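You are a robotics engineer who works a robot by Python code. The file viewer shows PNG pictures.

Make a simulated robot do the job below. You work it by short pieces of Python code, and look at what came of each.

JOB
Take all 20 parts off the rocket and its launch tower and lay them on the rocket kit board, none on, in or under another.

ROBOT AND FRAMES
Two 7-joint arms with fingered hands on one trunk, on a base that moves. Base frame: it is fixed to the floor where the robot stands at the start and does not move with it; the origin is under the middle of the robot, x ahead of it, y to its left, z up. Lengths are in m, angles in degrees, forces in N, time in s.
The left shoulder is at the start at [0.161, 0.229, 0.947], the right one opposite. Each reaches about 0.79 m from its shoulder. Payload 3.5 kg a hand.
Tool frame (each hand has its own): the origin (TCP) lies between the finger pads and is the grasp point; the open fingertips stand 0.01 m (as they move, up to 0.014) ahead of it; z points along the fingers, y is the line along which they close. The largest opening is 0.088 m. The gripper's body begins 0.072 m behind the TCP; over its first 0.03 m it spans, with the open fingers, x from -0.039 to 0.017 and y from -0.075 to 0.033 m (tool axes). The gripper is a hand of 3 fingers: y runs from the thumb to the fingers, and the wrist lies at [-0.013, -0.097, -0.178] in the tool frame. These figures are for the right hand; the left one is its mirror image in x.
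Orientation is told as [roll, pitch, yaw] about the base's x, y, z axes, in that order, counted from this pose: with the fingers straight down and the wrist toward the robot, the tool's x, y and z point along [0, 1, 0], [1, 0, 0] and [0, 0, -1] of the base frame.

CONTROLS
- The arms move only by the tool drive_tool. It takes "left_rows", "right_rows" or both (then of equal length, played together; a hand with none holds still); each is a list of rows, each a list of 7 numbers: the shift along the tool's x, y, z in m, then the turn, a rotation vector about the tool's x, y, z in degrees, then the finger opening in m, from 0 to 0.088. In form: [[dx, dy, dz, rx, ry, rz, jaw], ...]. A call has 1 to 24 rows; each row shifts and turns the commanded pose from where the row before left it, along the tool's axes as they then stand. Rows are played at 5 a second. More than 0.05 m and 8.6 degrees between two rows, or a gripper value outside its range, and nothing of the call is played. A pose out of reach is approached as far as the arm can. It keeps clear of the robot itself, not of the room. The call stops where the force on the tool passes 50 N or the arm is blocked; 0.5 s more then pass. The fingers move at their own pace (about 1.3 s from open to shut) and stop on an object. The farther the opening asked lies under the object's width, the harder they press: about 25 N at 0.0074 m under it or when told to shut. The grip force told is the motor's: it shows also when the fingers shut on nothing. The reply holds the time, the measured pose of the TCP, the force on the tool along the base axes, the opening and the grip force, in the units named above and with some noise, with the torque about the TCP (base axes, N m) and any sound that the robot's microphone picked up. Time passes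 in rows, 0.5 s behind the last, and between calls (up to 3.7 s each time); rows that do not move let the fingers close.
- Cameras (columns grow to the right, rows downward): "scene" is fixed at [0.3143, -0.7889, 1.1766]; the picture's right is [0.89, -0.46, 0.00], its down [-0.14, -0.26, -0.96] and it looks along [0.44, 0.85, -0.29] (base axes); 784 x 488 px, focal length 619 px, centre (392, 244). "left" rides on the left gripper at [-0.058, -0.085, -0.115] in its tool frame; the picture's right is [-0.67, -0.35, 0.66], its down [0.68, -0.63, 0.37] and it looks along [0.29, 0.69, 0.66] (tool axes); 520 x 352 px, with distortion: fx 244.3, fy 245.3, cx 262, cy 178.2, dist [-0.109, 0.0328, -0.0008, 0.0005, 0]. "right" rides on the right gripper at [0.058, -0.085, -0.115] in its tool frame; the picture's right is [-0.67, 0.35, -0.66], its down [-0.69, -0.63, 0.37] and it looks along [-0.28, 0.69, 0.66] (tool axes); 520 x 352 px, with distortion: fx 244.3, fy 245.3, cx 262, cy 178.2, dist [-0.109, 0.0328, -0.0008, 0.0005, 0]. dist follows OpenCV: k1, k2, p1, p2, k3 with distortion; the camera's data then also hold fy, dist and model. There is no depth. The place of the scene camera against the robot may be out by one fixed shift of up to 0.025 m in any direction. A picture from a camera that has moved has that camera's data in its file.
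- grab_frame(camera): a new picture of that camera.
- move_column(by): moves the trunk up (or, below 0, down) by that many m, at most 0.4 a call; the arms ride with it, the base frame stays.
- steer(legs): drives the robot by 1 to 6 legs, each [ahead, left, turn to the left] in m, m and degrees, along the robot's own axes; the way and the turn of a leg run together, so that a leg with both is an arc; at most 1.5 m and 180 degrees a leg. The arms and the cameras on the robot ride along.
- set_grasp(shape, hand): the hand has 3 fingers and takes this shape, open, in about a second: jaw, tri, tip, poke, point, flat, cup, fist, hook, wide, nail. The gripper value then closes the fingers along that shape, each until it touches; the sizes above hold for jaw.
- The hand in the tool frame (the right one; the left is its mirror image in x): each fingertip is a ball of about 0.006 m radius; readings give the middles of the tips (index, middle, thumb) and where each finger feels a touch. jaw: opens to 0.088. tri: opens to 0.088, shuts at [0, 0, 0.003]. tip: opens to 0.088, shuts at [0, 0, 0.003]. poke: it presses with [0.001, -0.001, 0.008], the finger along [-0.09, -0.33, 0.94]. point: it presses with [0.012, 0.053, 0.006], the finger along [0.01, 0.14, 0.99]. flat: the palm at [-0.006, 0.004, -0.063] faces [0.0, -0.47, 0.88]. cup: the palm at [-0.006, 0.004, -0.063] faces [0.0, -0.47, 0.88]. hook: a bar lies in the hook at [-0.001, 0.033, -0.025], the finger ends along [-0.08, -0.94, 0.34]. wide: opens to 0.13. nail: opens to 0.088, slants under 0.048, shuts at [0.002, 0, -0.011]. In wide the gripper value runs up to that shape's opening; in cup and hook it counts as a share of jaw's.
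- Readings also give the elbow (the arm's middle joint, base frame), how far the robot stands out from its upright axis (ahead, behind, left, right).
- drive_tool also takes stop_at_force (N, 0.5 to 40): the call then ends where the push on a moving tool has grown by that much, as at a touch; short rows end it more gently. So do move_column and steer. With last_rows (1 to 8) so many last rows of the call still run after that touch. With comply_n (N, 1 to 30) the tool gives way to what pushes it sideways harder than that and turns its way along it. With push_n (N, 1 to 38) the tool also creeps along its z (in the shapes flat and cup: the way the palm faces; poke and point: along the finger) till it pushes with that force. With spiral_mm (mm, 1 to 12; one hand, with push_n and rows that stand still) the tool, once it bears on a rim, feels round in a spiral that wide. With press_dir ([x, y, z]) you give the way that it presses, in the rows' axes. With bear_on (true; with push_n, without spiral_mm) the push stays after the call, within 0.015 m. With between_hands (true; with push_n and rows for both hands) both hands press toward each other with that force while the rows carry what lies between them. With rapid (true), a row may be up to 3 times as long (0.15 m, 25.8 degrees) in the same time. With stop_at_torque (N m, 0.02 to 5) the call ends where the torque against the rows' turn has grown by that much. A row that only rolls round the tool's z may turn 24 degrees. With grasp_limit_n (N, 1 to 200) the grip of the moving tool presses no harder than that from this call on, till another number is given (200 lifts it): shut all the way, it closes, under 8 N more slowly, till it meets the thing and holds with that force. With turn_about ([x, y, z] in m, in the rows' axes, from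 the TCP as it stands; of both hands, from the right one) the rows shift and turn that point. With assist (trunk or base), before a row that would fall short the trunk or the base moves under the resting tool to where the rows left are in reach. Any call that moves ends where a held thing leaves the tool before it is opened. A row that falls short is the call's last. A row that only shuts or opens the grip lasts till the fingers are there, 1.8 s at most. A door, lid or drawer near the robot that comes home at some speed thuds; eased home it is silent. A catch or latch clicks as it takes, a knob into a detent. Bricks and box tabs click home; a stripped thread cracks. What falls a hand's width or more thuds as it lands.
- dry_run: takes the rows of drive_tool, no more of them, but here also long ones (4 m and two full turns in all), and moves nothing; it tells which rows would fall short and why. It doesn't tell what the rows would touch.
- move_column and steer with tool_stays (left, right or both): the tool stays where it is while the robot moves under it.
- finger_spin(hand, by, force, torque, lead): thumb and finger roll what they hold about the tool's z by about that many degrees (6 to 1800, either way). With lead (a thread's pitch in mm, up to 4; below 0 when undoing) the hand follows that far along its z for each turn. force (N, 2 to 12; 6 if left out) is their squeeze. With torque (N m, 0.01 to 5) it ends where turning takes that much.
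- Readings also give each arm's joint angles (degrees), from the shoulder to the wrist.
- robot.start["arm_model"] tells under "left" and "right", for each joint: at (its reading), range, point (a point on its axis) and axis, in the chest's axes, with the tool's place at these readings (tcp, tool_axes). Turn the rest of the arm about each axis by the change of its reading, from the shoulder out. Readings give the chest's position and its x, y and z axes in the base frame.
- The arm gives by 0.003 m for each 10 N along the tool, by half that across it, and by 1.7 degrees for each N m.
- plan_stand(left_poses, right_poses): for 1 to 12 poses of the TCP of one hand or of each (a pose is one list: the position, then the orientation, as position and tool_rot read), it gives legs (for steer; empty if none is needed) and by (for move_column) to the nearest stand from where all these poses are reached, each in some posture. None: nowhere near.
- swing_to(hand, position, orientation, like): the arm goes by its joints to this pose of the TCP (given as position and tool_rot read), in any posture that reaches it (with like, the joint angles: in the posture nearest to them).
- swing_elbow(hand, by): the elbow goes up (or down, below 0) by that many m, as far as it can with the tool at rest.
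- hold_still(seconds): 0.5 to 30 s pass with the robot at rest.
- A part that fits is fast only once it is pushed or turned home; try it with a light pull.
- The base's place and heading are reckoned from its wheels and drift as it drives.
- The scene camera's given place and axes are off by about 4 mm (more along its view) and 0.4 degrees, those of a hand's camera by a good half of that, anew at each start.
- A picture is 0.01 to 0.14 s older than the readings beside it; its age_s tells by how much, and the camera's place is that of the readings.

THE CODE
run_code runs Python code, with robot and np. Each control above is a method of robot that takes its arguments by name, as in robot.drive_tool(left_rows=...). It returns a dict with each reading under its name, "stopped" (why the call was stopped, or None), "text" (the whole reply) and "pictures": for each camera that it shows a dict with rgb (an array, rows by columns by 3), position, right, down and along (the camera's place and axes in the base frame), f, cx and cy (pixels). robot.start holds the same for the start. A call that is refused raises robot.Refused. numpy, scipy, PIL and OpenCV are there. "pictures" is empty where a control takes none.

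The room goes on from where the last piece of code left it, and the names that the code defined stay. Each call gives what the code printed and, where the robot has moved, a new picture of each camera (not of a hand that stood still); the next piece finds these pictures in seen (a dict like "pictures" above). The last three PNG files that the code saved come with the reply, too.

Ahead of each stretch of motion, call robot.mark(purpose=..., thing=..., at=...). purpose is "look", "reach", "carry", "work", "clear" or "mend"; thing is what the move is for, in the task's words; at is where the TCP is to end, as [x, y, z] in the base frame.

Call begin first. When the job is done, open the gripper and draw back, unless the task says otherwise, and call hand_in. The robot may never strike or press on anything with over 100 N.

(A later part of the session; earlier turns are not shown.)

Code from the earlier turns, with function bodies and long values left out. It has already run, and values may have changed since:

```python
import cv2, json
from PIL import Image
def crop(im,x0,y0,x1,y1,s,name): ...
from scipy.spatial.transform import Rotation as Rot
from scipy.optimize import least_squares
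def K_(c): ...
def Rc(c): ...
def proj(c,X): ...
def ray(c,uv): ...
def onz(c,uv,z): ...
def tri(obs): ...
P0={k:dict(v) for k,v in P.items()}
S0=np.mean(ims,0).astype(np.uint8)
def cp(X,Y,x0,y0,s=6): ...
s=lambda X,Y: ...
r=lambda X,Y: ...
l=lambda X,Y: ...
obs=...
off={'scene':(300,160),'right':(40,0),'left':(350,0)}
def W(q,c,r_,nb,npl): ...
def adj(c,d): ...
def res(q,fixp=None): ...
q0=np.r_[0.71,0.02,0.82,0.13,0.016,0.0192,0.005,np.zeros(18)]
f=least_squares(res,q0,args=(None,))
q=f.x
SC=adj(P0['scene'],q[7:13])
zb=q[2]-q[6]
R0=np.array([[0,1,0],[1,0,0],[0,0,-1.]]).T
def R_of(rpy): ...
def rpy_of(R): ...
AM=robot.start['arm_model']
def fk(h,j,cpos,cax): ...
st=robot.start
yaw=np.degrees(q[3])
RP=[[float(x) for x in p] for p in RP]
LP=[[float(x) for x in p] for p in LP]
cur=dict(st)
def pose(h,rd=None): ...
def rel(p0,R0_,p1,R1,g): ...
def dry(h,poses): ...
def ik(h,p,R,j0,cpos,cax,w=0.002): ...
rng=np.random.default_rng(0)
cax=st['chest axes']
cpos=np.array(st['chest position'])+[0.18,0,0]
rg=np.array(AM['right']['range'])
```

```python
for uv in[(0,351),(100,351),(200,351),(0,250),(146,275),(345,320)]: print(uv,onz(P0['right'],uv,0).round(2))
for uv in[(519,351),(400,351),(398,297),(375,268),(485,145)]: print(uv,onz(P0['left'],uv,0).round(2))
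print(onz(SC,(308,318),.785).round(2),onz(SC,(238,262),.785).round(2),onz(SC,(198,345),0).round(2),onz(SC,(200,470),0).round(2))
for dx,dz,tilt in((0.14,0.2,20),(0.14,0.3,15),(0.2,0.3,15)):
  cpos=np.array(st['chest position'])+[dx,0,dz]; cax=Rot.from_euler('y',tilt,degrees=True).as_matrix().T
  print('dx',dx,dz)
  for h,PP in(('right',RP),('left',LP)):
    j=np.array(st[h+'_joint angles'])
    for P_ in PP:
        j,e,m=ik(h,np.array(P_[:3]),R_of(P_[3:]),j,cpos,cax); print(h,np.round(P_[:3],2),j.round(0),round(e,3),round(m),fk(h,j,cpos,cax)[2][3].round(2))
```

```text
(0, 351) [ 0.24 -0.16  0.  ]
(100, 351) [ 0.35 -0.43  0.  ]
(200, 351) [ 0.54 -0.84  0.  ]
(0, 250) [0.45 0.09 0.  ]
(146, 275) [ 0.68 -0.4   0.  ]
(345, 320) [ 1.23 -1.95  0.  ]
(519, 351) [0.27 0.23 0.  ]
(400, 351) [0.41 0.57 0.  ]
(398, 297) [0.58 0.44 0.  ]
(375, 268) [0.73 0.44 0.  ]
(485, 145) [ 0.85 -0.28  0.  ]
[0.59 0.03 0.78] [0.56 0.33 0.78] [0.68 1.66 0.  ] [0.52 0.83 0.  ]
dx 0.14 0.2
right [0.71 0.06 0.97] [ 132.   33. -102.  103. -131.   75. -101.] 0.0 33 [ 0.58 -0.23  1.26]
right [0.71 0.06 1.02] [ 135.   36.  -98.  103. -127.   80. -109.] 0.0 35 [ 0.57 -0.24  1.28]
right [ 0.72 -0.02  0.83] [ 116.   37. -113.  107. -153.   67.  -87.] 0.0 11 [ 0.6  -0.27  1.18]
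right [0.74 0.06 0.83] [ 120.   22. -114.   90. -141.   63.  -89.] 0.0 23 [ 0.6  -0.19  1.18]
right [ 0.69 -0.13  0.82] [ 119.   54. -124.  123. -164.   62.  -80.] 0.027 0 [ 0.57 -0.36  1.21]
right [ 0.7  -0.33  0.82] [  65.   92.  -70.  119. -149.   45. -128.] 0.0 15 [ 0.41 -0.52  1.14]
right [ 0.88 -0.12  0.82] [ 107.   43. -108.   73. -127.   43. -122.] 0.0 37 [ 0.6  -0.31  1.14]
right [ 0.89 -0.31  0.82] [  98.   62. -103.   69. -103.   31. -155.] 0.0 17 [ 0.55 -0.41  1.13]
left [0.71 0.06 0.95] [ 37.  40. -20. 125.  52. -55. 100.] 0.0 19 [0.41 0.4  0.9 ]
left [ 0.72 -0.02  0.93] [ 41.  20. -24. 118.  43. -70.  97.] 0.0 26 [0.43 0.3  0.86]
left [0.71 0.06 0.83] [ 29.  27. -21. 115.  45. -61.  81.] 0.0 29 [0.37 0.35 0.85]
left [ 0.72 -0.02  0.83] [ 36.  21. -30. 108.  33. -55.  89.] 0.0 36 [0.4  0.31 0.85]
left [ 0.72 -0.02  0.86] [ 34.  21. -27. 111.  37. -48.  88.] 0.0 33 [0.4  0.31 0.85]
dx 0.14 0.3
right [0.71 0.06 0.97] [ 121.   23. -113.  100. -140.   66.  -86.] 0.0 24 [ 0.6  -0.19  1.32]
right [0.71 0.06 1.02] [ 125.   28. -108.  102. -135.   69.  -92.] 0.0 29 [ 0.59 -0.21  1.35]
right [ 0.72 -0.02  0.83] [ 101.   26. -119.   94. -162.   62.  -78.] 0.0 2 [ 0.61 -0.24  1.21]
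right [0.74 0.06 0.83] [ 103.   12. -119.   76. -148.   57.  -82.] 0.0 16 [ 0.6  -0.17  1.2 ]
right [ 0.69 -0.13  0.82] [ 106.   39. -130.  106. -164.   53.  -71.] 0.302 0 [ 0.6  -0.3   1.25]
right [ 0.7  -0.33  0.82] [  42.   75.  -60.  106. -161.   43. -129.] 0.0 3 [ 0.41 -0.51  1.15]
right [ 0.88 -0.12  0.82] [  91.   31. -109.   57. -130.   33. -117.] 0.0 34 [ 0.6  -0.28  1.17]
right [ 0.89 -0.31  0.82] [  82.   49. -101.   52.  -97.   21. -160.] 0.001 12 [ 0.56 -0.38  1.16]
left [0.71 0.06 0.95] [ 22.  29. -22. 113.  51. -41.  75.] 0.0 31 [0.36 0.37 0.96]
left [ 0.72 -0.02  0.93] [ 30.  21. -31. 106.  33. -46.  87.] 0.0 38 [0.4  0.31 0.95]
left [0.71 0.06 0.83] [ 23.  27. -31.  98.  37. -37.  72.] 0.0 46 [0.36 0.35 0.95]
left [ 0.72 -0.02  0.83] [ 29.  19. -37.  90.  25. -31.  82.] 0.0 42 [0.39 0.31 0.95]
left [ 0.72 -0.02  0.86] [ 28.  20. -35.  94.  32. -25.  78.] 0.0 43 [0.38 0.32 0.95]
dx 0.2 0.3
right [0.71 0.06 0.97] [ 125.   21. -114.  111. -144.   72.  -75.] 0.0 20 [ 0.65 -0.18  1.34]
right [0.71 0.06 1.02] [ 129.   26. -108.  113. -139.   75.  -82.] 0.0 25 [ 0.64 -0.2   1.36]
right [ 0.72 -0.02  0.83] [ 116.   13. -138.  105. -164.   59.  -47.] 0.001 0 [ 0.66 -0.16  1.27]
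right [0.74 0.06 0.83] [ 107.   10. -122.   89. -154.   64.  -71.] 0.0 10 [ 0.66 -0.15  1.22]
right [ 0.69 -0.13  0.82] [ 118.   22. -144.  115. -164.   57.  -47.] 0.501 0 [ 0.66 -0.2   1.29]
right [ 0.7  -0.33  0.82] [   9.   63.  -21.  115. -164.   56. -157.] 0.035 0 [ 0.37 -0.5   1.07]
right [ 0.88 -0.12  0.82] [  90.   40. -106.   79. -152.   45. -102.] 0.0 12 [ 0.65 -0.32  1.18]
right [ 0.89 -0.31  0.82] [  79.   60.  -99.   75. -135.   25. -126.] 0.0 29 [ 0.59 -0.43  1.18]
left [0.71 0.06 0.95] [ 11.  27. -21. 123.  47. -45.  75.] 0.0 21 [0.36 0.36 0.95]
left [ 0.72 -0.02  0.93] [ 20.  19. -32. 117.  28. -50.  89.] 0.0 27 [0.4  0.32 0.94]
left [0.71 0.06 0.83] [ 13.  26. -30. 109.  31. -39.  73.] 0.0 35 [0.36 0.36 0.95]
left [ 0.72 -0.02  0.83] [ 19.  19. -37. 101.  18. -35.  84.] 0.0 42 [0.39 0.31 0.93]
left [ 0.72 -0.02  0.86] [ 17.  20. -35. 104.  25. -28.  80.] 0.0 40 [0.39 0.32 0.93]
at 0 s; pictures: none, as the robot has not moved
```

```python
def upd(r_):
    global cur
    cur={**cur,**{k:v for k,v in r_.items() if k!='pictures'}}; return r_
tp=W(q,3,4,7.5,1)
robot.mark(purpose='reach',thing='red round nose brick of the rocket',at=[float(x) for x in tp])
r_=upd(robot.move_column(by=0.2,tool_stays='both')); print(r_['text'])
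```

```text
time: 3.6
left_position: [0.4997, 0.2547, 1.1332]
left_tool_rot: [0.0, 0.2, 0.0]
left_force: [0.3, -0.3, -0.6]
left_moment: [-0.02, 0.01, -0.02]
left_finger_gap: 0.0877
left_grasp_force: 0.0
left_shape: jaw
left_fingertips: [[-0.005, 0.049, 0.0017], [0.0087, 0.0498, 0.0026], [0.0002, -0.0494, 0.0007]]
left_joint angles: [95.2, 84.9, -63.8, 116.1, 108.2, -92.2, 84.0]
left_elbow: [0.2166, 0.4838, 1.2615]
right_position: [0.4795, -0.2003, 1.1367]
right_tool_rot: [0.0, 0.2, 0.0]
right_force: [-0.8, -0.1, 0.1]
right_moment: [0.01, 0.01, -0.03]
right_finger_gap: 0.0876
right_grasp_force: 0.0
right_shape: jaw
right_fingertips: [[0.005, 0.0485, 0.0015], [-0.0087, 0.0501, 0.0031], [-0.0002, -0.05, 0.0014]]
right_joint angles: [119.7, 81.0, -89.7, 121.0, -120.9, 84.9, -135.8]
right_elbow: [0.2229, -0.4535, 1.3173]
trunk travel left (down, up): [-0.24, 0.215]
robot x, y, heading: [0.0024, -0.001, -0.0]
stands out: [0.564, 0.23, 0.552, 0.524]
chest position: [0.0114, 0.0008, 1.1622]
chest axes: [[0.9918, 0.0, -0.1275], [0.0, 1.0, -0.0002], [0.1275, 0.0002, 0.9918]]
at 4 s; pictures: scene
```

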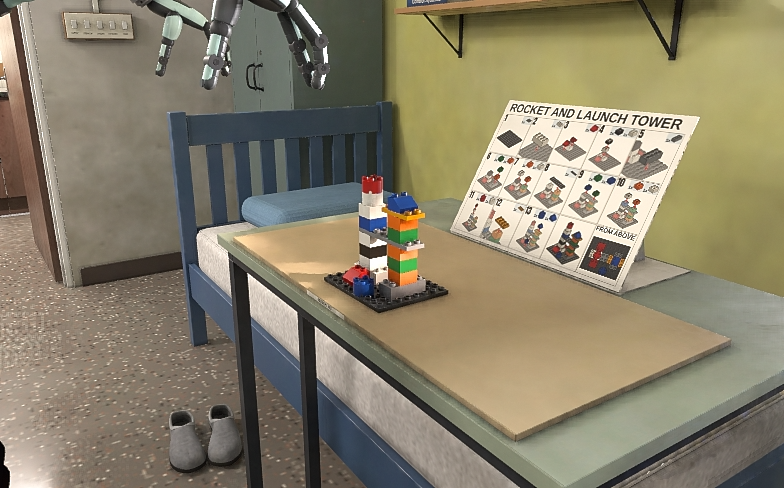

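```python
cax=cur['chest axes']
for dx in(0.18,0.22,0.26):
  cpos=np.array(cur['chest position'])+[dx,0,0]
  print('dx',dx)
  for h,PP in(('right',RP),('left',LP)):
    j=np.array(cur[h+'_joint angles'])
    for P_ in PP:
        j,e,m=ik(h,np.array(P_[:3]),R_of(P_[3:]),j,cpos,cax); print(h,np.round(P_[:3],2),j.round(0),round(e,3),round(m),fk(h,j,cpos,cax)[2][3].round(2))
print(robot.plan_stand(left_poses=LP,right_poses=RP)['text'])
```

```text
dx 0.18
right [0.71 0.06 0.97] [ 118.   25. -108.   90. -126.   63. -103.] 0.0 38 [ 0.53 -0.21  1.28]
right [0.71 0.06 1.02] [ 121.   28. -104.   91. -121.   67. -109.] 0.0 43 [ 0.52 -0.22  1.3 ]
right [ 0.72 -0.02  0.83] [  99.   29. -114.   90. -148.   56.  -91.] 0.0 16 [ 0.55 -0.25  1.19]
right [0.74 0.06 0.83] [ 101.   13. -114.   71. -134.   53.  -98.] 0.0 30 [ 0.55 -0.17  1.17]
right [ 0.69 -0.13  0.82] [  87.   51. -104.  107. -162.   61. -100.] 0.0 2 [ 0.51 -0.38  1.16]
right [ 0.7  -0.33  0.82] [  67.   78.  -87.  103. -145.   38. -127.] 0.0 19 [ 0.41 -0.49  1.16]
right [ 0.88 -0.12  0.82] [  87.   25. -103.   41. -105.   37. -149.] 0.0 23 [ 0.55 -0.25  1.12]
right [ 0.89 -0.31  0.82] [  81.   44.  -99.   45.  -90.   30. -172.] 0.167 0 [ 0.52 -0.36  1.12]
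left [0.71 0.06 0.95] [ 31.  37. -29. 109.  53. -43.  90.] 0.0 35 [0.38 0.39 0.94]
left [ 0.72 -0.02  0.93] [ 35.  21. -30. 102.  43. -54.  92.] 0.0 42 [0.41 0.31 0.92]
left [0.71 0.06 0.83] [ 27.  28. -30.  98.  45. -47.  76.] 0.0 46 [0.36 0.35 0.91]
left [ 0.72 -0.02  0.83] [ 33.  20. -37.  90.  35. -40.  85.] 0.0 43 [0.39 0.31 0.91]
left [ 0.72 -0.02  0.86] [ 31.  21. -34.  93.  40. -34.  83.] 0.0 44 [0.38 0.32 0.91]
dx 0.22
right [0.71 0.06 0.97] [ 120.   26. -108.   99. -130.   66.  -95.] 0.0 34 [ 0.57 -0.21  1.29]
right [0.71 0.06 1.02] [ 124.   30. -104.  100. -125.   70. -102.] 0.0 39 [ 0.56 -0.22  1.32]
right [ 0.72 -0.02  0.83] [ 101.   30. -115.   99. -154.   61.  -84.] 0.0 10 [ 0.59 -0.26  1.19]
right [0.74 0.06 0.83] [ 104.   14. -116.   82. -140.   57.  -88.] 0.0 24 [ 0.59 -0.18  1.19]
right [ 0.69 -0.13  0.82] [ 101.   47. -123.  115. -164.   57.  -80.] 0.082 0 [ 0.57 -0.34  1.22]
right [ 0.7  -0.33  0.82] [  55.   82.  -76.  111. -152.   43. -127.] 0.0 12 [ 0.41 -0.51  1.15]
right [ 0.88 -0.12  0.82] [  91.   33. -109.   62. -121.   37. -125.] 0.0 38 [ 0.59 -0.29  1.15]
right [ 0.89 -0.31  0.82] [  80.   51.  -99.   57.  -97.   29. -165.] 0.001 7 [ 0.55 -0.39  1.13]
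left [0.71 0.06 0.95] [ 23.  31. -22. 118.  53. -52.  87.] 0.001 26 [0.38 0.38 0.91]
left [ 0.72 -0.02  0.93] [ 29.  20. -30. 111.  40. -59.  94.] 0.0 33 [0.41 0.31 0.9 ]
left [0.71 0.06 0.83] [ 20.  27. -29. 106.  42. -50.  78.] 0.0 38 [0.37 0.36 0.89]
left [ 0.72 -0.02  0.83] [ 26.  20. -36.  99.  31. -44.  87.] 0.0 43 [0.4  0.31 0.89]
left [ 0.72 -0.02  0.86] [ 24.  20. -33. 102.  35. -38.  85.] 0.0 42 [0.39 0.32 0.89]
dx 0.26
right [0.71 0.06 0.97] [ 123.   26. -108.  107. -133.   70.  -88.] 0.0 31 [ 0.6  -0.21  1.31]
right [0.71 0.06 1.02] [ 126.   31. -103.  108. -127.   73.  -96.] 0.0 36 [ 0.59 -0.22  1.33]
right [ 0.72 -0.02  0.83] [ 103.   29. -118.  108. -159.   67.  -78.] 0.0 5 [ 0.63 -0.25  1.2 ]
right [0.74 0.06 0.83] [ 107.   14. -117.   91. -145.   61.  -79.] 0.0 19 [ 0.62 -0.17  1.2 ]
right [ 0.69 -0.13  0.82] [ 106.   45. -128.  121. -164.   60.  -74.] 0.227 0 [ 0.61 -0.33  1.24]
right [ 0.7  -0.33  0.82] [  39.   85.  -61.  119. -157.   47. -129.] 0.0 7 [ 0.41 -0.52  1.13]
right [ 0.88 -0.12  0.82] [  92.   39. -109.   77. -136.   42. -112.] 0.0 28 [ 0.62 -0.32  1.16]
right [ 0.89 -0.31  0.82] [  85.   58. -108.   73. -112.   25. -141.] 0.0 31 [ 0.57 -0.41  1.16]
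left [0.71 0.06 0.95] [ 17.  33. -23. 126.  48. -53.  92.] 0.001 18 [0.4  0.39 0.91]
left [ 0.72 -0.02  0.93] [ 23.  19. -30. 119.  37. -63.  95.] 0.0 25 [0.42 0.31 0.88]
left [0.71 0.06 0.83] [ 13.  26. -28. 114.  39. -53.  79.] 0.0 30 [0.37 0.36 0.88]
left [ 0.72 -0.02  0.83] [ 19.  19. -36. 107.  27. -48.  89.] 0.0 37 [0.4  0.32 0.88]
left [ 0.72 -0.02  0.86] [ 18.  20. -33. 109.  32. -41.  87.] 0.0 35 [0.39 0.32 0.88]
legs: [[0.225, 0.0, 0.0]]
by: -0.1
at 4 s; pictures: scene
```

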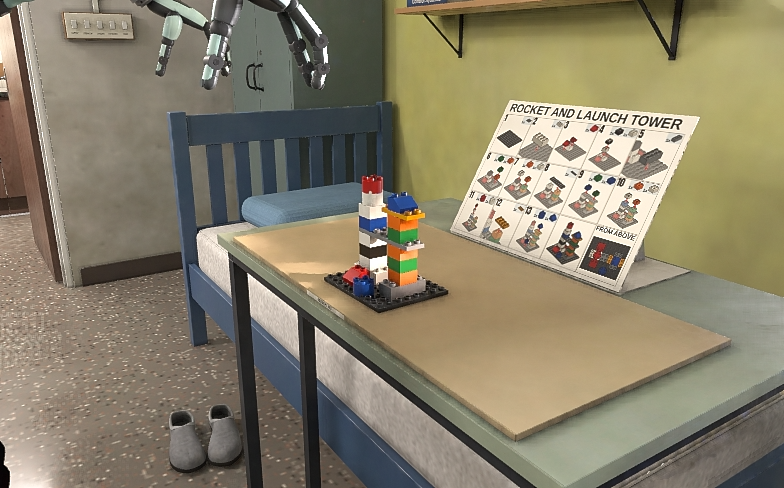

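```python
r_=upd(robot.steer(legs=[[0.21,0,0]])); print(r_['text'])
```

```text
time: 5.9
left_position: [0.7149, 0.2561, 1.1346]
left_tool_rot: [0.0, 0.1, 0.2]
left_force: [0.7, -0.1, 0.2]
left_moment: [0.02, -0.03, 0.04]
left_finger_gap: 0.0877
left_grasp_force: 0.1
left_shape: jaw
left_fingertips: [[-0.005, 0.049, 0.0017], [0.0087, 0.0498, 0.0026], [0.0002, -0.0494, 0.0007]]
left_joint angles: [95.4, 85.0, -63.7, 116.3, 108.4, -92.4, 84.2]
left_elbow: [0.4316, 0.4847, 1.2612]
right_position: [0.6953, -0.1985, 1.1374]
right_tool_rot: [0.1, 0.3, 0.2]
right_force: [0.3, 0.1, -0.7]
right_moment: [-0.04, -0.02, 0.04]
right_finger_gap: 0.0876
right_grasp_force: 0.0
right_shape: jaw
right_fingertips: [[0.005, 0.0485, 0.0015], [-0.0087, 0.0501, 0.0031], [-0.0002, -0.05, 0.0014]]
right_joint angles: [119.9, 81.1, -89.6, 121.2, -120.9, 85.0, -135.9]
right_elbow: [0.439, -0.4527, 1.3199]
trunk travel left (down, up): [-0.238, 0.217]
robot x, y, heading: [0.2177, 0.0002, 0.4]
stands out: [0.564, 0.236, 0.552, 0.524]
chest position: [0.2275, -0.001, 1.1609]
chest axes: [[0.9917, 0.0029, -0.1283], [-0.0029, 1.0, -0.0002], [0.1283, 0.0006, 0.9917]]
at 6 s; pictures: scene, right, left
```

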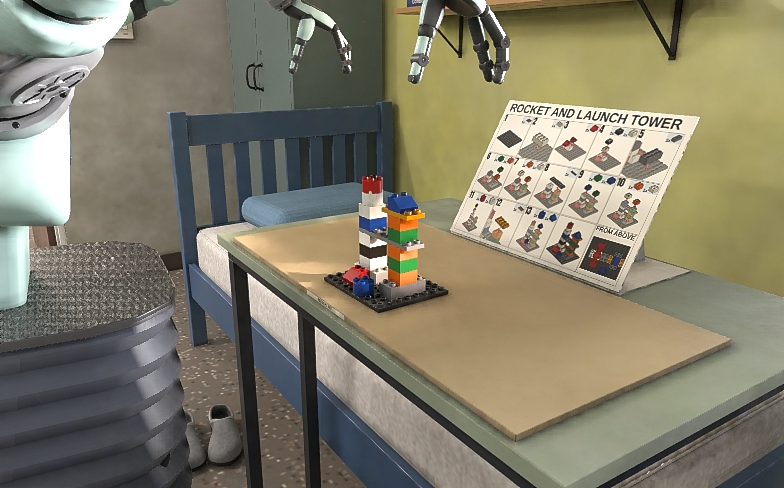

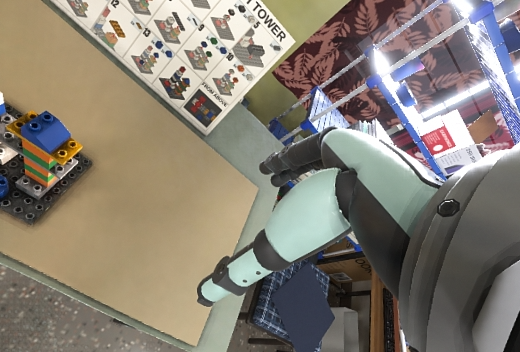

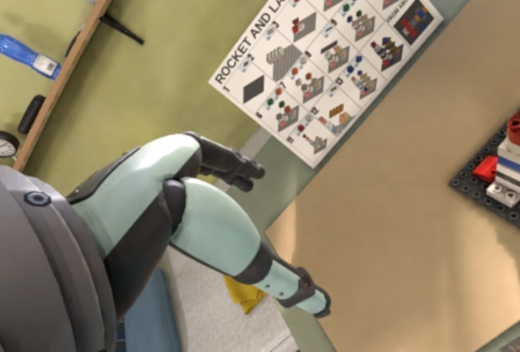

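```python
from scipy.spatial.transform import Slerp
CMD={h:[*pose(h),0.088] for h in('left','right')}
def sync(h,g=None):
    p,R=pose(h); CMD[h][0]=p; CMD[h][1]=R
    if g is not None: CMD[h][2]=g
def path(h,wps,step=0.035,rstep=7.5,n=None,rnd=0.0):
    """wps: list of (p,R,g); returns absolute poses, eased, with rounded corners"""
    P_=[CMD[h][0]]+[np.array(w[0],float) for w in wps]; R_=[CMD[h][1]]+[w[1] for w in wps]; G_=[CMD[h][2]]+[w[2] for w in wps]
    d=[max(np.linalg.norm(P_[i+1]-P_[i])/(wps[i][3] if len(wps[i])>3 else step),np.degrees(Rot.from_matrix(R_[i].T@R_[i+1]).magnitude())/rstep,1e-3) for i in range(len(wps))]
    if n is None: k=[int(np.ceil(x-1e-6)) for x in d]
    else:
        k=[int(np.ceil(x-1e-6)) for x in d]
        while sum(k)<n: k[int(np.argmax(np.array(d)/np.array(k)))]+=1
    out=[]
    for i,m in enumerate(k):
        sl=Slerp([0,1],Rot.from_matrix([R_[i],R_[i+1]]))
        for j in range(1,m+1):
            t=j/m; out.append((P_[i]+(P_[i+1]-P_[i])*t,sl(t).as_matrix(),G_[i+1] if abs(G_[i+1]-G_[i])<0.02 else G_[i]+(G_[i+1]-G_[i])*t))
    return out
def rows_of(h,ab):
    p,R=CMD[h][:2]; rows=[]
    for p1,R1,g in ab: rows.append(rel(p,R,p1,R1,min(max(g,0),0.088))); p,R=p1,R1
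    return rows
def brief(r_,hs=('left','right')):
    print('t',r_['time'],'stopped:',r_['stopped'],[l_ for l_ in r_['text'].split('\n') if not l_.startswith(('left_','right_','time','trunk','robot x','stands','chest')) or 'touch' in l_ or 'mean' in l_])
    for h in hs:
        print(' ',h[0],r_[h+'_position'],r_[h+'_tool_rot'],'F',r_[h+'_force'],'M',r_[h+'_moment'],'gap',r_[h+'_finger_gap'],'grip',r_[h+'_grasp_force'],'err',((np.array(r_[h+'_position'])-CMD[h][0])*1000).round(1))
def go(left=None,right=None,dry_=False,quiet=False,step=0.035,rstep=7.5,**kw):
    ws={h:w for h,w in(('left',left),('right',right)) if w}
    n=max(len(path(h,w,step,rstep)) for h,w in ws.items())
    ab={h:path(h,w,step,rstep,n) for h,w in ws.items()}
    rows={h:rows_of(h,a) for h,a in ab.items()}
    if dry_:
        print(robot.dry_run(**{h+'_rows':r[:24] for h,r in rows.items()})['text']); return
    for i in range(0,n,24):
        r_=upd(robot.drive_tool(**{h+'_rows':r[i:i+24] for h,r in rows.items()},**kw))
        for h in ws: CMD[h]=list(ab[h][min(i+24,n)-1])
        if r_['stopped']:
            for h in ws: sync(h)
            break
    if not quiet or r_['stopped']: brief(r_)
    return r_
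def mark(purpose,thing,at): robot.mark(purpose=purpose,thing=thing,at=[round(float(x),4) for x in at])
RR=R_of([15,0,yaw]); RL=R_of([-75,0,yaw])
pr=W(q,3,4,7.5,1)+[0,0,0.055]; pl=W(q,3,4,6.5,1)-RL[:,2]*0.065
mark('reach','red round nose brick of the rocket',W(q,3,4,7.5,1))
go(left=[(pl,RL,0.062)],right=[(pr,RR,0.062)],dry_=True)
print(robot.dry_run(left_rows=[rel(*CMD['left'][:2],W(q,3,4,6.5,1),RL,.03)],right_rows=[rel(*CMD['right'][:2],W(q,3,4,7.5,1),RR,.03)])['text'])
```

```text
every row is in reach
left fingertips at the last pose, as now bent (base frame): [[0.75, 0.122, 0.97], [0.751, 0.124, 0.956], [0.652, 0.111, 0.965]]
right fingertips at the last pose, as now bent (base frame): [[0.758, 0.068, 1.022], [0.761, 0.055, 1.017], [0.661, 0.05, 1.021]]
every row is in reach
left fingertips at the last pose, as now bent (base frame): [[0.759, 0.06, 0.953], [0.759, 0.062, 0.939], [0.66, 0.049, 0.948]]
right fingertips at the last pose, as now bent (base frame): [[0.759, 0.068, 0.967], [0.761, 0.055, 0.962], [0.661, 0.05, 0.966]]
at 6 s; pictures: scene
```

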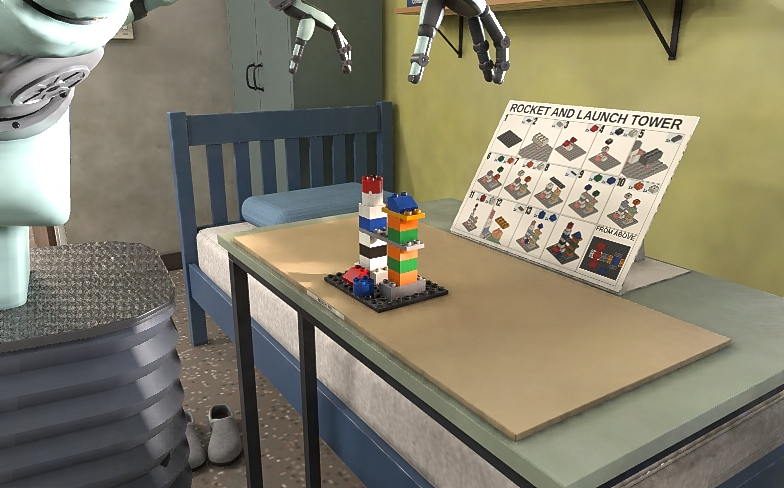

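```python
r_=go(left=[(pl,RL,0.062)],right=[(pr,RR,0.062)]); print(r_['text'])
```

```text
t 9.1 stopped: None ["left joints allow a turn about the tool's z of: [360.0, -130.0]", "right joints allow a turn about the tool's z of: [150.0, -50.0]"]
  l [0.7019, 0.1187, 0.9639] [-75.0, 0.0, 7.7] F [0.6, -0.9, 1.1] M [0.01, 0.0, 0.01] gap 0.0609 grip 0.0 err [-1.5 -1.  -0. ]
  r [0.7127, 0.0555, 1.0226] [14.7, -0.2, 7.2] F [0.3, -0.2, 0.4] M [0.01, 0.0, 0.0] gap 0.062 grip 0.1 err [ 1.1 -1.9  1.3]
time: 9.1
left_position: [0.7019, 0.1187, 0.9639]
left_tool_rot: [-75.0, 0.0, 7.7]
left_force: [0.6, -0.9, 1.1]
left_moment: [0.01, 0.0, 0.01]
left_finger_gap: 0.0609
left_grasp_force: 0.0
left_shape: jaw
left_fingertips: [[-0.005, 0.0365, 0.0031], [0.0094, 0.0372, 0.0025], [0.0003, -0.0377, 0.0018]]
left_joint angles: [27.7, 61.1, -38.2, 118.7, 33.1, -15.0, 115.1]
left_elbow: [0.3809, 0.4857, 1.019]
right_position: [0.7127, 0.0555, 1.0226]
right_tool_rot: [14.7, -0.2, 7.2]
right_force: [0.3, -0.2, 0.4]
right_moment: [0.01, 0.0, 0.0]
right_finger_gap: 0.062
right_grasp_force: 0.1
right_shape: jaw
right_fingertips: [[0.0049, 0.0374, 0.0037], [-0.0087, 0.0371, 0.0031], [0.0007, -0.0375, 0.0016]]
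right_joint angles: [106.1, 39.9, -86.1, 106.1, -138.0, 72.9, -102.1]
right_elbow: [0.5744, -0.2953, 1.2479]
left joints allow a turn about the tool's z of: [360.0, -130.0]
right joints allow a turn about the tool's z of: [150.0, -50.0]
trunk travel left (down, up): [-0.238, 0.217]
robot x, y, heading: [0.2174, 0.0002, 0.4]
stands out: [0.56, 0.236, 0.56, 0.351]
chest position: [0.2258, 0.0002, 1.1611]
chest axes: [[0.9918, 0.0028, -0.1277], [-0.003, 1.0, -0.0011], [0.1277, 0.0014, 0.9918]]
at 9 s; pictures: scene, right, left
```

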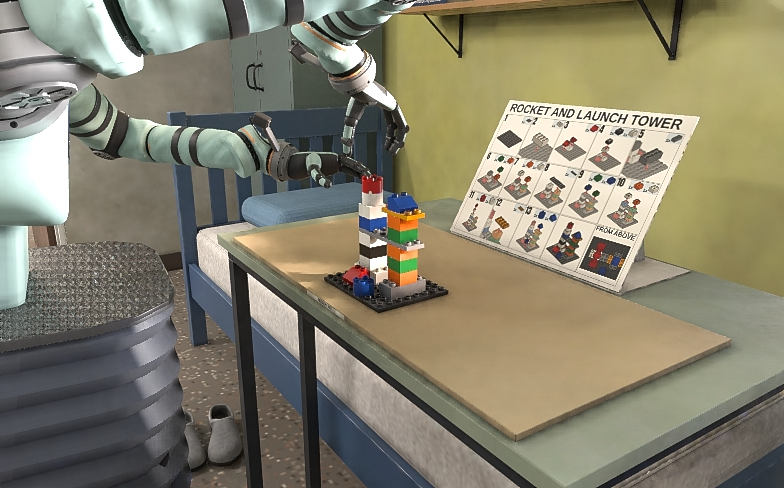

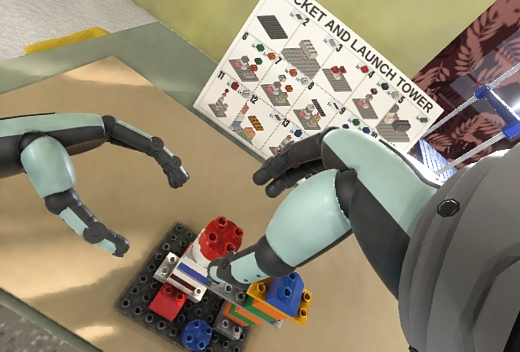

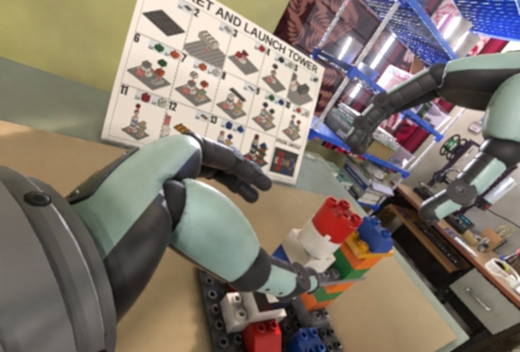

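```python
# part list: name:(c0,c1,r0,r1,nb0,np0,kind)
PARTS={'redround':(2,4,3,5,7,1,'round'),'whiteround':(2,4,3,5,6,1,'round'),'white6':(2,4,3,5,5,1,'b'),'blue5':(2,4,3,5,4,1,'b'),
'slope':(7,9,3,5,6,2,'b'),'yellow':(6,10,3,5,6,1,'p'),'orange6':(7,9,3,5,5,1,'b'),'green5':(7,9,3,5,4,1,'b'),'bridge':(2,10,3,5,4,0,'p'),
'white4':(2,4,3,5,3,0,'b'),'black3':(2,4,3,5,2,0,'b'),'white2':(2,4,3,5,1,0,'b'),'orange4':(7,9,3,5,3,0,'b'),'green3':(7,9,3,5,2,0,'b'),'orange2':(7,9,3,5,1,0,'b'),
'white24':(1,5,3,5,0,0,'b'),'grey24':(7,9,2,6,0,0,'b'),'rednear':(2,4,1,3,0,0,'b'),'redfar':(2,4,5,7,0,0,'b'),'blueround':(5,7,0,2,0,0,'round'),'base':(0,10,0,8,0,-1,'p')}
def edges(q,name):
    c0,c1,r0,r1,nb,npl,k=PARTS[name]; top=(nb,npl+1) if k=='p' else (nb+1,npl); E=[]
    if k=='round':
        a=np.linspace(0,2*np.pi,25)
        E.append([W(q,c0+1+np.cos(t),r0+1+np.sin(t),*top) for t in a]); return E
    cs=[(c0,r0),(c1,r0),(c1,r1),(c0,r1),(c0,r0)]
    for lv in((nb,npl),top):
        for a,b in zip(cs[:-1],cs[1:]): E.append(list(np.linspace(W(q,*a,*lv),W(q,*b,*lv),6)))
    for a in cs[:4]: E.append([W(q,*a,nb,npl),W(q,*a,*top)])
    return E
def tips(h,rd=None):
    rd=rd or cur; p,R=pose(h,rd); return p+np.array(rd[h+'_fingertips'])@R.T
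def over(c,box,sc,name,parts=(),pts=(),q_=None,balls=()):
    x0,y0,x1,y1=box; im=cv2.resize(np.ascontiguousarray(c['rgb'][y0:y1,x0:x1]),None,fx=sc,fy=sc,interpolation=cv2.INTER_CUBIC)
    T=lambda X:(proj(c,X)-[x0,y0]+.5)*sc-.5
    for n in parts:
        for e in edges(q if q_ is None else q_,n): cv2.polylines(im,[np.round(T(e)*16).astype(np.int32)],False,(255,0,255),1,cv2.LINE_AA,4)
    for X in pts: cv2.drawMarker(im,tuple(int(round(v)) for v in T(X)[0]),(0,255,255),cv2.MARKER_CROSS,12,1)
    for X in balls:
        rad=0.006*c['f']/((X-c['position'])@c['along'])*sc
        cv2.circle(im,tuple(int(round(v)) for v in T(X)[0]),int(round(rad)),(0,255,255),1,cv2.LINE_AA)
    if name: Image.fromarray(im).save(name)
    return im
def avg(cam,n=5):
    g=[robot.grab_frame(camera=cam)['pictures'][cam] for i in range(n)]
    c=dict(g[-1]); c['rgb']=np.mean([x['rgb'] for x in g],0).astype(np.uint8)
    for k in('position','right','down','along'): c[k]=np.mean([x[k] for x in g],0)
    return c
P1={k:avg(k) for k in('scene','right','left')}; rd1=dict(cur)
B=np.r_[tips('left'),tips('right')]
over(P1['right'],(100,160,320,352),5,'a.png',['redround','white6','yellow','base','blueround'],balls=B)
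over(P1['left'],(180,160,420,352),5,'b.png',['redround','white6','yellow','base','blueround'],balls=B)
over(adj(P1['scene'],q[7:13]),(290,100,450,230),7,'c.png',['redround','white6','yellow'],balls=B)
print(P1['right']['position'],P1['left']['position'])
```

```text
[0.6244 0.0722 1.1478] [0.6045 0.2025 1.0503]
at 9 s; pictures: a.png, b.png, c.png
```

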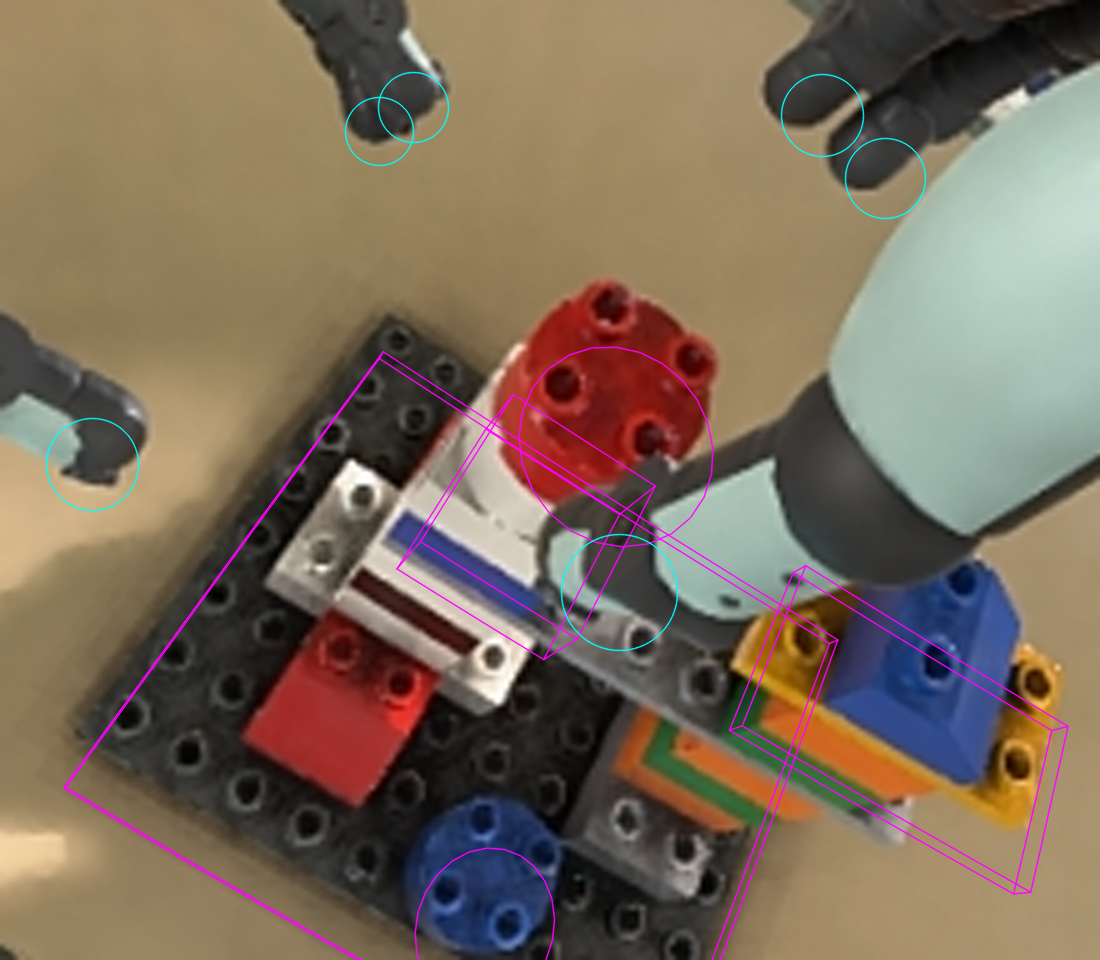

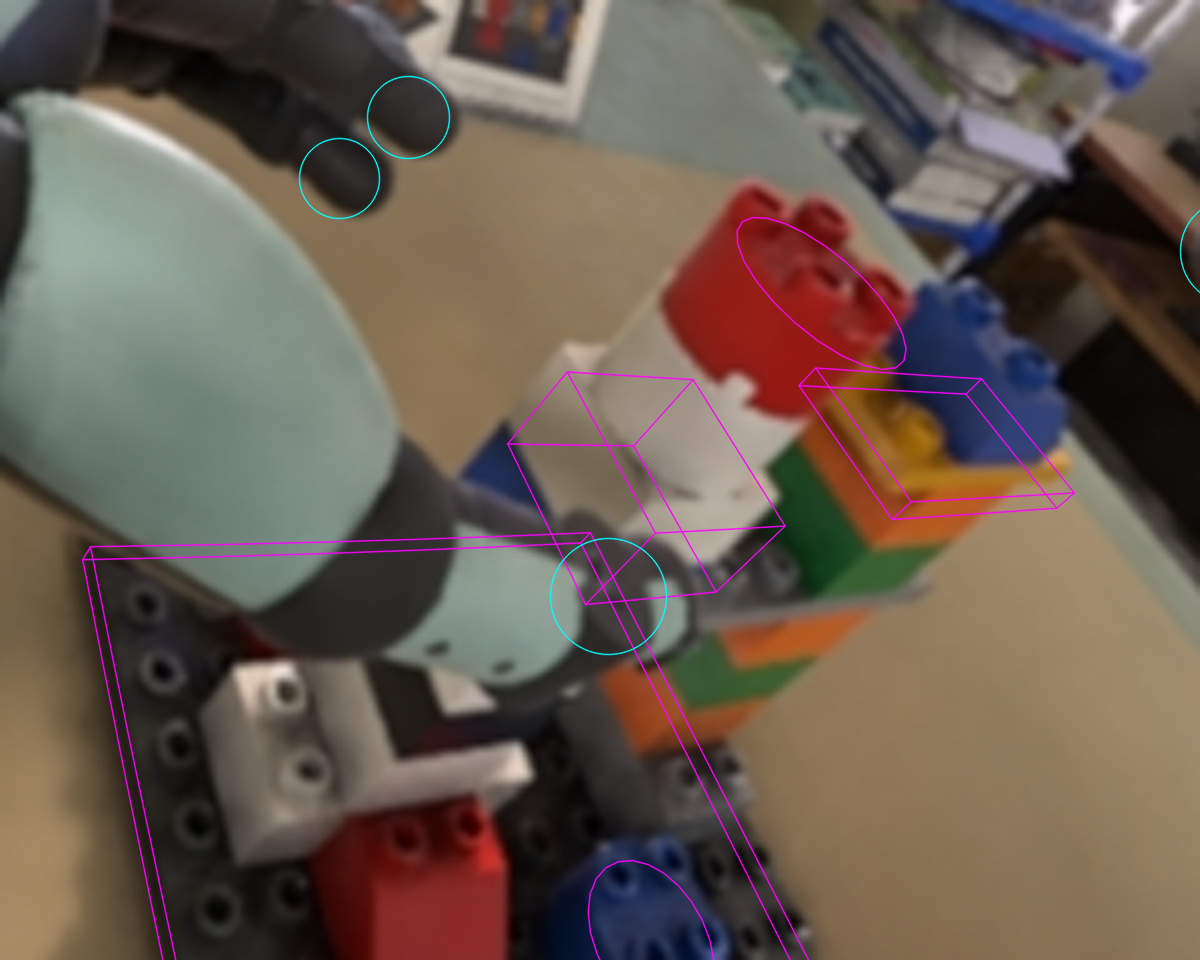

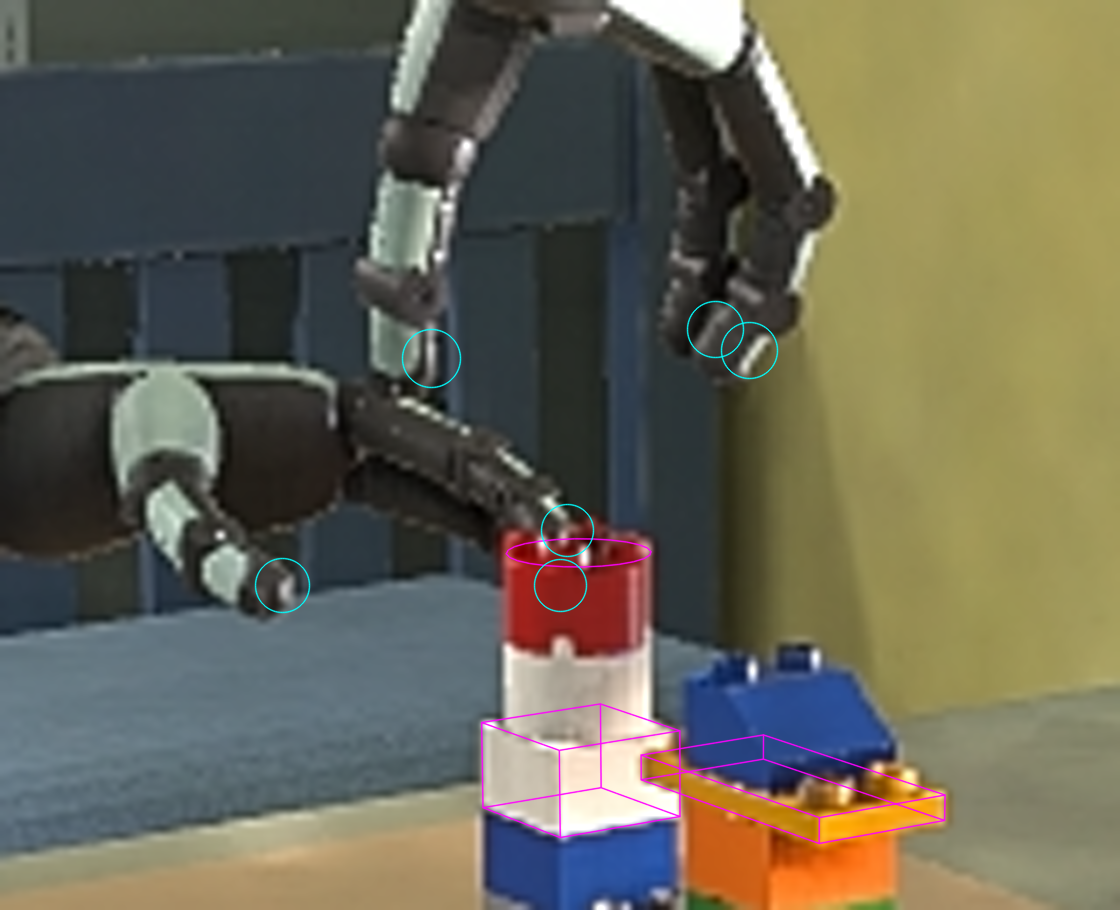

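```python
o_r=[((610,303),(2.5,4.5,8,1)),((693,360),(3.5,4.5,8,1)),((562,383),(2.5,3.5,8,1)),((652,438),(3.5,3.5,8,1)),
((398,340),(.5,7.5,0,0)),((368,388),(.5,6.5,0,0)),((332,433),(.5,5.5,0,0)),((128,715),(.5,.5,0,0)),((189,752),(1.5,.5,0,0)),((248,790),(2.5,.5,0,0)),((309,826),(3.5,.5,0,0)),((368,860),(4.5,.5,0,0)),
((232,688),(1.5,1.5,0,0)),((273,628),(1.5,2.5,0,0)),((446,372),(1.5,7.5,0,0)),((414,420),(1.5,6.5,0,0)),((627,917),(7.5,1.5,0,0)),
((362,495),(1.5,4.5,1,0)),((322,554),(1.5,3.5,1,0)),((492,656),(4.5,3.5,1,0)),((341,649),(2.5,2.5,1,0)),((400,684),(3.5,2.5,1,0)),
((483,820),(5.5,1.5,1,0)),((543,853),(6.5,1.5,1,0)),((447,890),(5.5,.5,1,0)),((508,925),(6.5,.5,1,0)),((627,817),(7.5,2.5,1,0)),((686,848),(8.5,2.5,1,0)),
((803,635),(6.5,3.5,6,2)),((1017,763),(9.5,3.5,6,2)),((1038,682),(9.5,4.5,6,2)),((938,660),(7.5,3.5,7,2)),((963,580),(7.5,4.5,7,2)),((706,680),(6.5,3.5,4,1)),((640,640),(5.5,3.5,4,1))]
o_l=[((147,602),(.5,6.5,0,0)),((161,670),(.5,5.5,0,0)),((178,743),(.5,4.5,0,0)),((197,825),(.5,3.5,0,0)),((218,910),(.5,2.5,0,0)),((286,691),(1.5,4.5,1,0)),((309,772),(1.5,3.5,1,0)),
((405,838),(2.5,2.5,1,0)),((468,825),(3.5,2.5,1,0)),((755,197),(2.5,4.5,8,1)),((823,214),(3.5,4.5,8,1)),((822,277),(2.5,3.5,8,1)),((885,283),(3.5,3.5,8,1)),((975,300),(7.5,4.5,7,2)),((1030,367),(7.5,3.5,7,2))]
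c_r=[((73,738),(0,0,0,0)),((388,313),(0,8,0,0)),((731,662),(6,3,6,2)),((1020,822),(10,3,6,2)),((265,580),(1,3,1,0)),((350,460),(1,5,1,0))]
c_l=[((565,345),(2,5,6,1)),((780,495),(4,3,6,1)),((237,862),(1,3,0,0)),((237,663),(1,5,1,0))]
TL,TR=tips('left',rd1),tips('right',rd1)
t_r=[((803,90),TR[0]),((866,152),TR[1]),((410,92),TL[0]),((380,110),TL[1]),((102,442),TL[2])]
t_l=[((422,116),TL[0]),((357,176),TL[1])]
t_s=[((690,325),TR[0]),((735,350),TR[1]),((402,362),TR[2]),((268,588),TL[2])]
def adjc(c,d):  # error in the camera's own axes
    c=dict(c); M=Rc(c); c['position']=np.array(c['position'])+M.T@d[:3]; M2=Rot.from_rotvec(d[3:6]).as_matrix()@M
    c['right'],c['down'],c['along']=M2; return c
def res2(z,show=False):
    qq=z[:7]; hs=z[7]; ds,dr,dl=z[8:14],z[14:20],z[20:26]; od=z[26:29]
    o=[];lab=[]
    def add(c,X,uv,sg,l_): o.extend((proj(c,X)[0]-uv)/sg); lab.append((l_,sg))
    cs=adjc(P0['scene'],ds)
    qo=qq.copy(); qo[0]+=od[0];qo[1]+=od[1];qo[3]+=od[2]
    c0={'right':adjc(P0['right'],dr),'left':adjc(P0['left'],dl)}
    for k,uv,m in obs:
        if k=='scene': add(cs,W(qq,*m),cp(*uv,*off[k]),.5,(k,m))
        else: add(c0[k],W(qo,*m),cp(*uv,*off[k]),.6,(k+'0',m))
    cr=adjc(P1['right'],dr+np.r_[z[29:32],0,0,0]);cl=adjc(P1['left'],dl+np.r_[z[32:35],0,0,0])
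    for uv,m in o_r: add(cr,W(qq,*m)+[0,0,hs],cp(*uv,100,160,5),.4,('r',m))
    for uv,m in o_l: add(cl,W(qq,*m)+[0,0,hs],cp(*uv,180,160,5),.6,('l',m))
    for uv,m in c_r: add(cr,W(qq,*m),cp(*uv,100,160,5),.7,('rc',m))
    for uv,m in c_l: add(cl,W(qq,*m),cp(*uv,180,160,5),.9,('lc',m))
    for uv,X in t_r: add(cr,X,cp(*uv,100,160,5),1.8,'tr')
    for uv,X in t_l: add(cl,X,cp(*uv,180,160,5),1.8,'tl')
    for uv,X in t_s: add(cs,X,cp(*uv,290,100,7),1.2,'ts')
    if show:
        for i,(l_,sg) in enumerate(lab):
            e=np.array(o[2*i:2*i+2])
            if np.abs(e).max()>2 or isinstance(l_,str): print(l_,(e*sg).round(1))
    o+=list(ds[:3]/.015)+list(ds[3:]/np.radians(.4))+list(dr[:3]/.002)+list(dr[3:]/np.radians(.25))+list(dl[:3]/.002)+list(dl[3:]/np.radians(.25))+list(od/[.006,.006,.006])+list(z[29:35]/.0004)+[(hs-.0045)/.001]
    return np.array(o)
z0=np.r_[q[:7],.0045,np.zeros(27)]
f=least_squares(res2,z0,loss='soft_l1',x_scale=.01); z=f.x; res2(z,True)
print(f.cost,z[:8].round(5),np.degrees(z[3]));print(z[8:26].reshape(3,6).round(4),z[26:].round(4))
cov=np.linalg.inv(f.jac.T@f.jac); print(np.sqrt(np.diag(cov))[:8].round(5))
```

```text
('scene', (4, 3, 6, 1)) [-0.3  1.2]
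('right0', (0, 0, 0, 0)) [-0.2 -1.2]
('r', (7.5, 1.5, 0, 0)) [-10.6  -5.6]
('l', (2.5, 4.5, 8, 1)) [1.8 0.7]
('rc', (6, 3, 6, 2)) [ 2.1 -0.1]
('rc', (1, 3, 1, 0)) [ 1.4 -2.3]
tr [2.  0.2]
tr [1.8 0.2]
tr [-0.2 -1.1]
tr [-1.   0.2]
tr [-1.8 -1.2]
tl [1.  0.4]
tl [0.2 0.7]
ts [0.6 1.1]
ts [-1.   0.5]
ts [ 1.2 -0.1]
ts [-0.7  0.1]
100.91051166050005 [0.7216  0.02859 0.8159  0.12806 0.01578 0.01916 0.00571 0.0047 ] 7.3372946193581114
[[-0.0051  0.0145  0.0157  0.0017 -0.0017 -0.0004]
 [ 0.0009  0.0023 -0.0025  0.0057 -0.0031 -0.0018]
 [-0.0026  0.0002 -0.0002 -0.0025  0.0007 -0.0017]] [-0.0041 -0.004  -0.0036 -0.      0.0002  0.     -0.0001  0.      0.0001]
[7.90e-04 7.30e-04 1.49e-03 2.73e-03 7.00e-05 1.40e-04 2.60e-04 5.10e-04]
at 9 s; pictures: none, as the robot has not moved
```

```python
o_r=[(uv,(8.5,1.5,0,0) if uv==(627,917) else m) for uv,m in o_r]
f=least_squares(res2,z,loss='soft_l1',x_scale=.01); z=f.x
print(f.cost,z[:8].round(5),np.degrees(z[3]));print(z[8:26].reshape(3,6).round(4),z[26:].round(4))
f2=least_squares(lambda z:np.r_[res2(z),(z[4]-.016)/1e-5],z,loss='soft_l1',x_scale=.01); z2=f2.x
print(f2.cost,z2[:8].round(5),np.degrees(z2[3]));print(z2[8:26].reshape(3,6).round(4),z2[26:].round(4))
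for zz in(z,z2): print(W(zz,3,4,7.5,1).round(4),W(zz,8,4,6.5,2).round(4),W(zz,3,4,0,-1).round(4))
q=z[:7].copy(); CAL={'scene':z[8:14],'right':z[14:20],'left':z[20:26]}
def cam(k,src=None): return adjc((src or seen)[k],CAL[k])
over(cam('right',P1),(100,160,320,352),5,'a.png',['redround','white6','yellow','base','blueround','white24'],balls=B)
over(cam('left',P1),(180,160,420,352),5,'b.png',['redround','white6','yellow','base','bridge','white24'],balls=B)
over(cam('scene',P1),(310,160,460,320),6,'c.png',['redround','white6','yellow','base','bridge','grey24'],balls=B)
```

```text
62.54631841183961 [0.72157 0.02852 0.81567 0.12805 0.01578 0.0192  0.00571 0.00472] 7.336734759324519
[[-0.0054  0.0144  0.0147  0.0019 -0.0021 -0.0004]
 [ 0.0009  0.0021 -0.0026  0.0064 -0.0033 -0.0016]
 [-0.0026  0.0001 -0.0004 -0.0023  0.0007 -0.0017]] [-0.004  -0.0041 -0.0037 -0.      0.0002  0.     -0.0001  0.      0.0001]
66.39617272512241 [0.72234 0.02758 0.81224 0.12732 0.016   0.01947 0.00567 0.00457] 7.294789670749912
[[-0.0045  0.0179  0.0023  0.001  -0.0023 -0.0004]
 [ 0.0013  0.0022 -0.0033  0.0077 -0.0041 -0.0024]
 [-0.0035  0.0002 -0.0009 -0.0002  0.0024 -0.0025]] [-0.0023 -0.0026 -0.0023 -0.0001  0.0001 -0.      0.0001 -0.      0.    ]
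[0.7175 0.0598 0.9653] [ 0.7276 -0.0184  0.9519] [0.7175 0.0598 0.81  ]
[0.7183 0.0593 0.9639] [ 0.7284 -0.02    0.9501] [0.7183 0.0593 0.8066]
at 9 s; pictures: a.png, b.png, c.png
```

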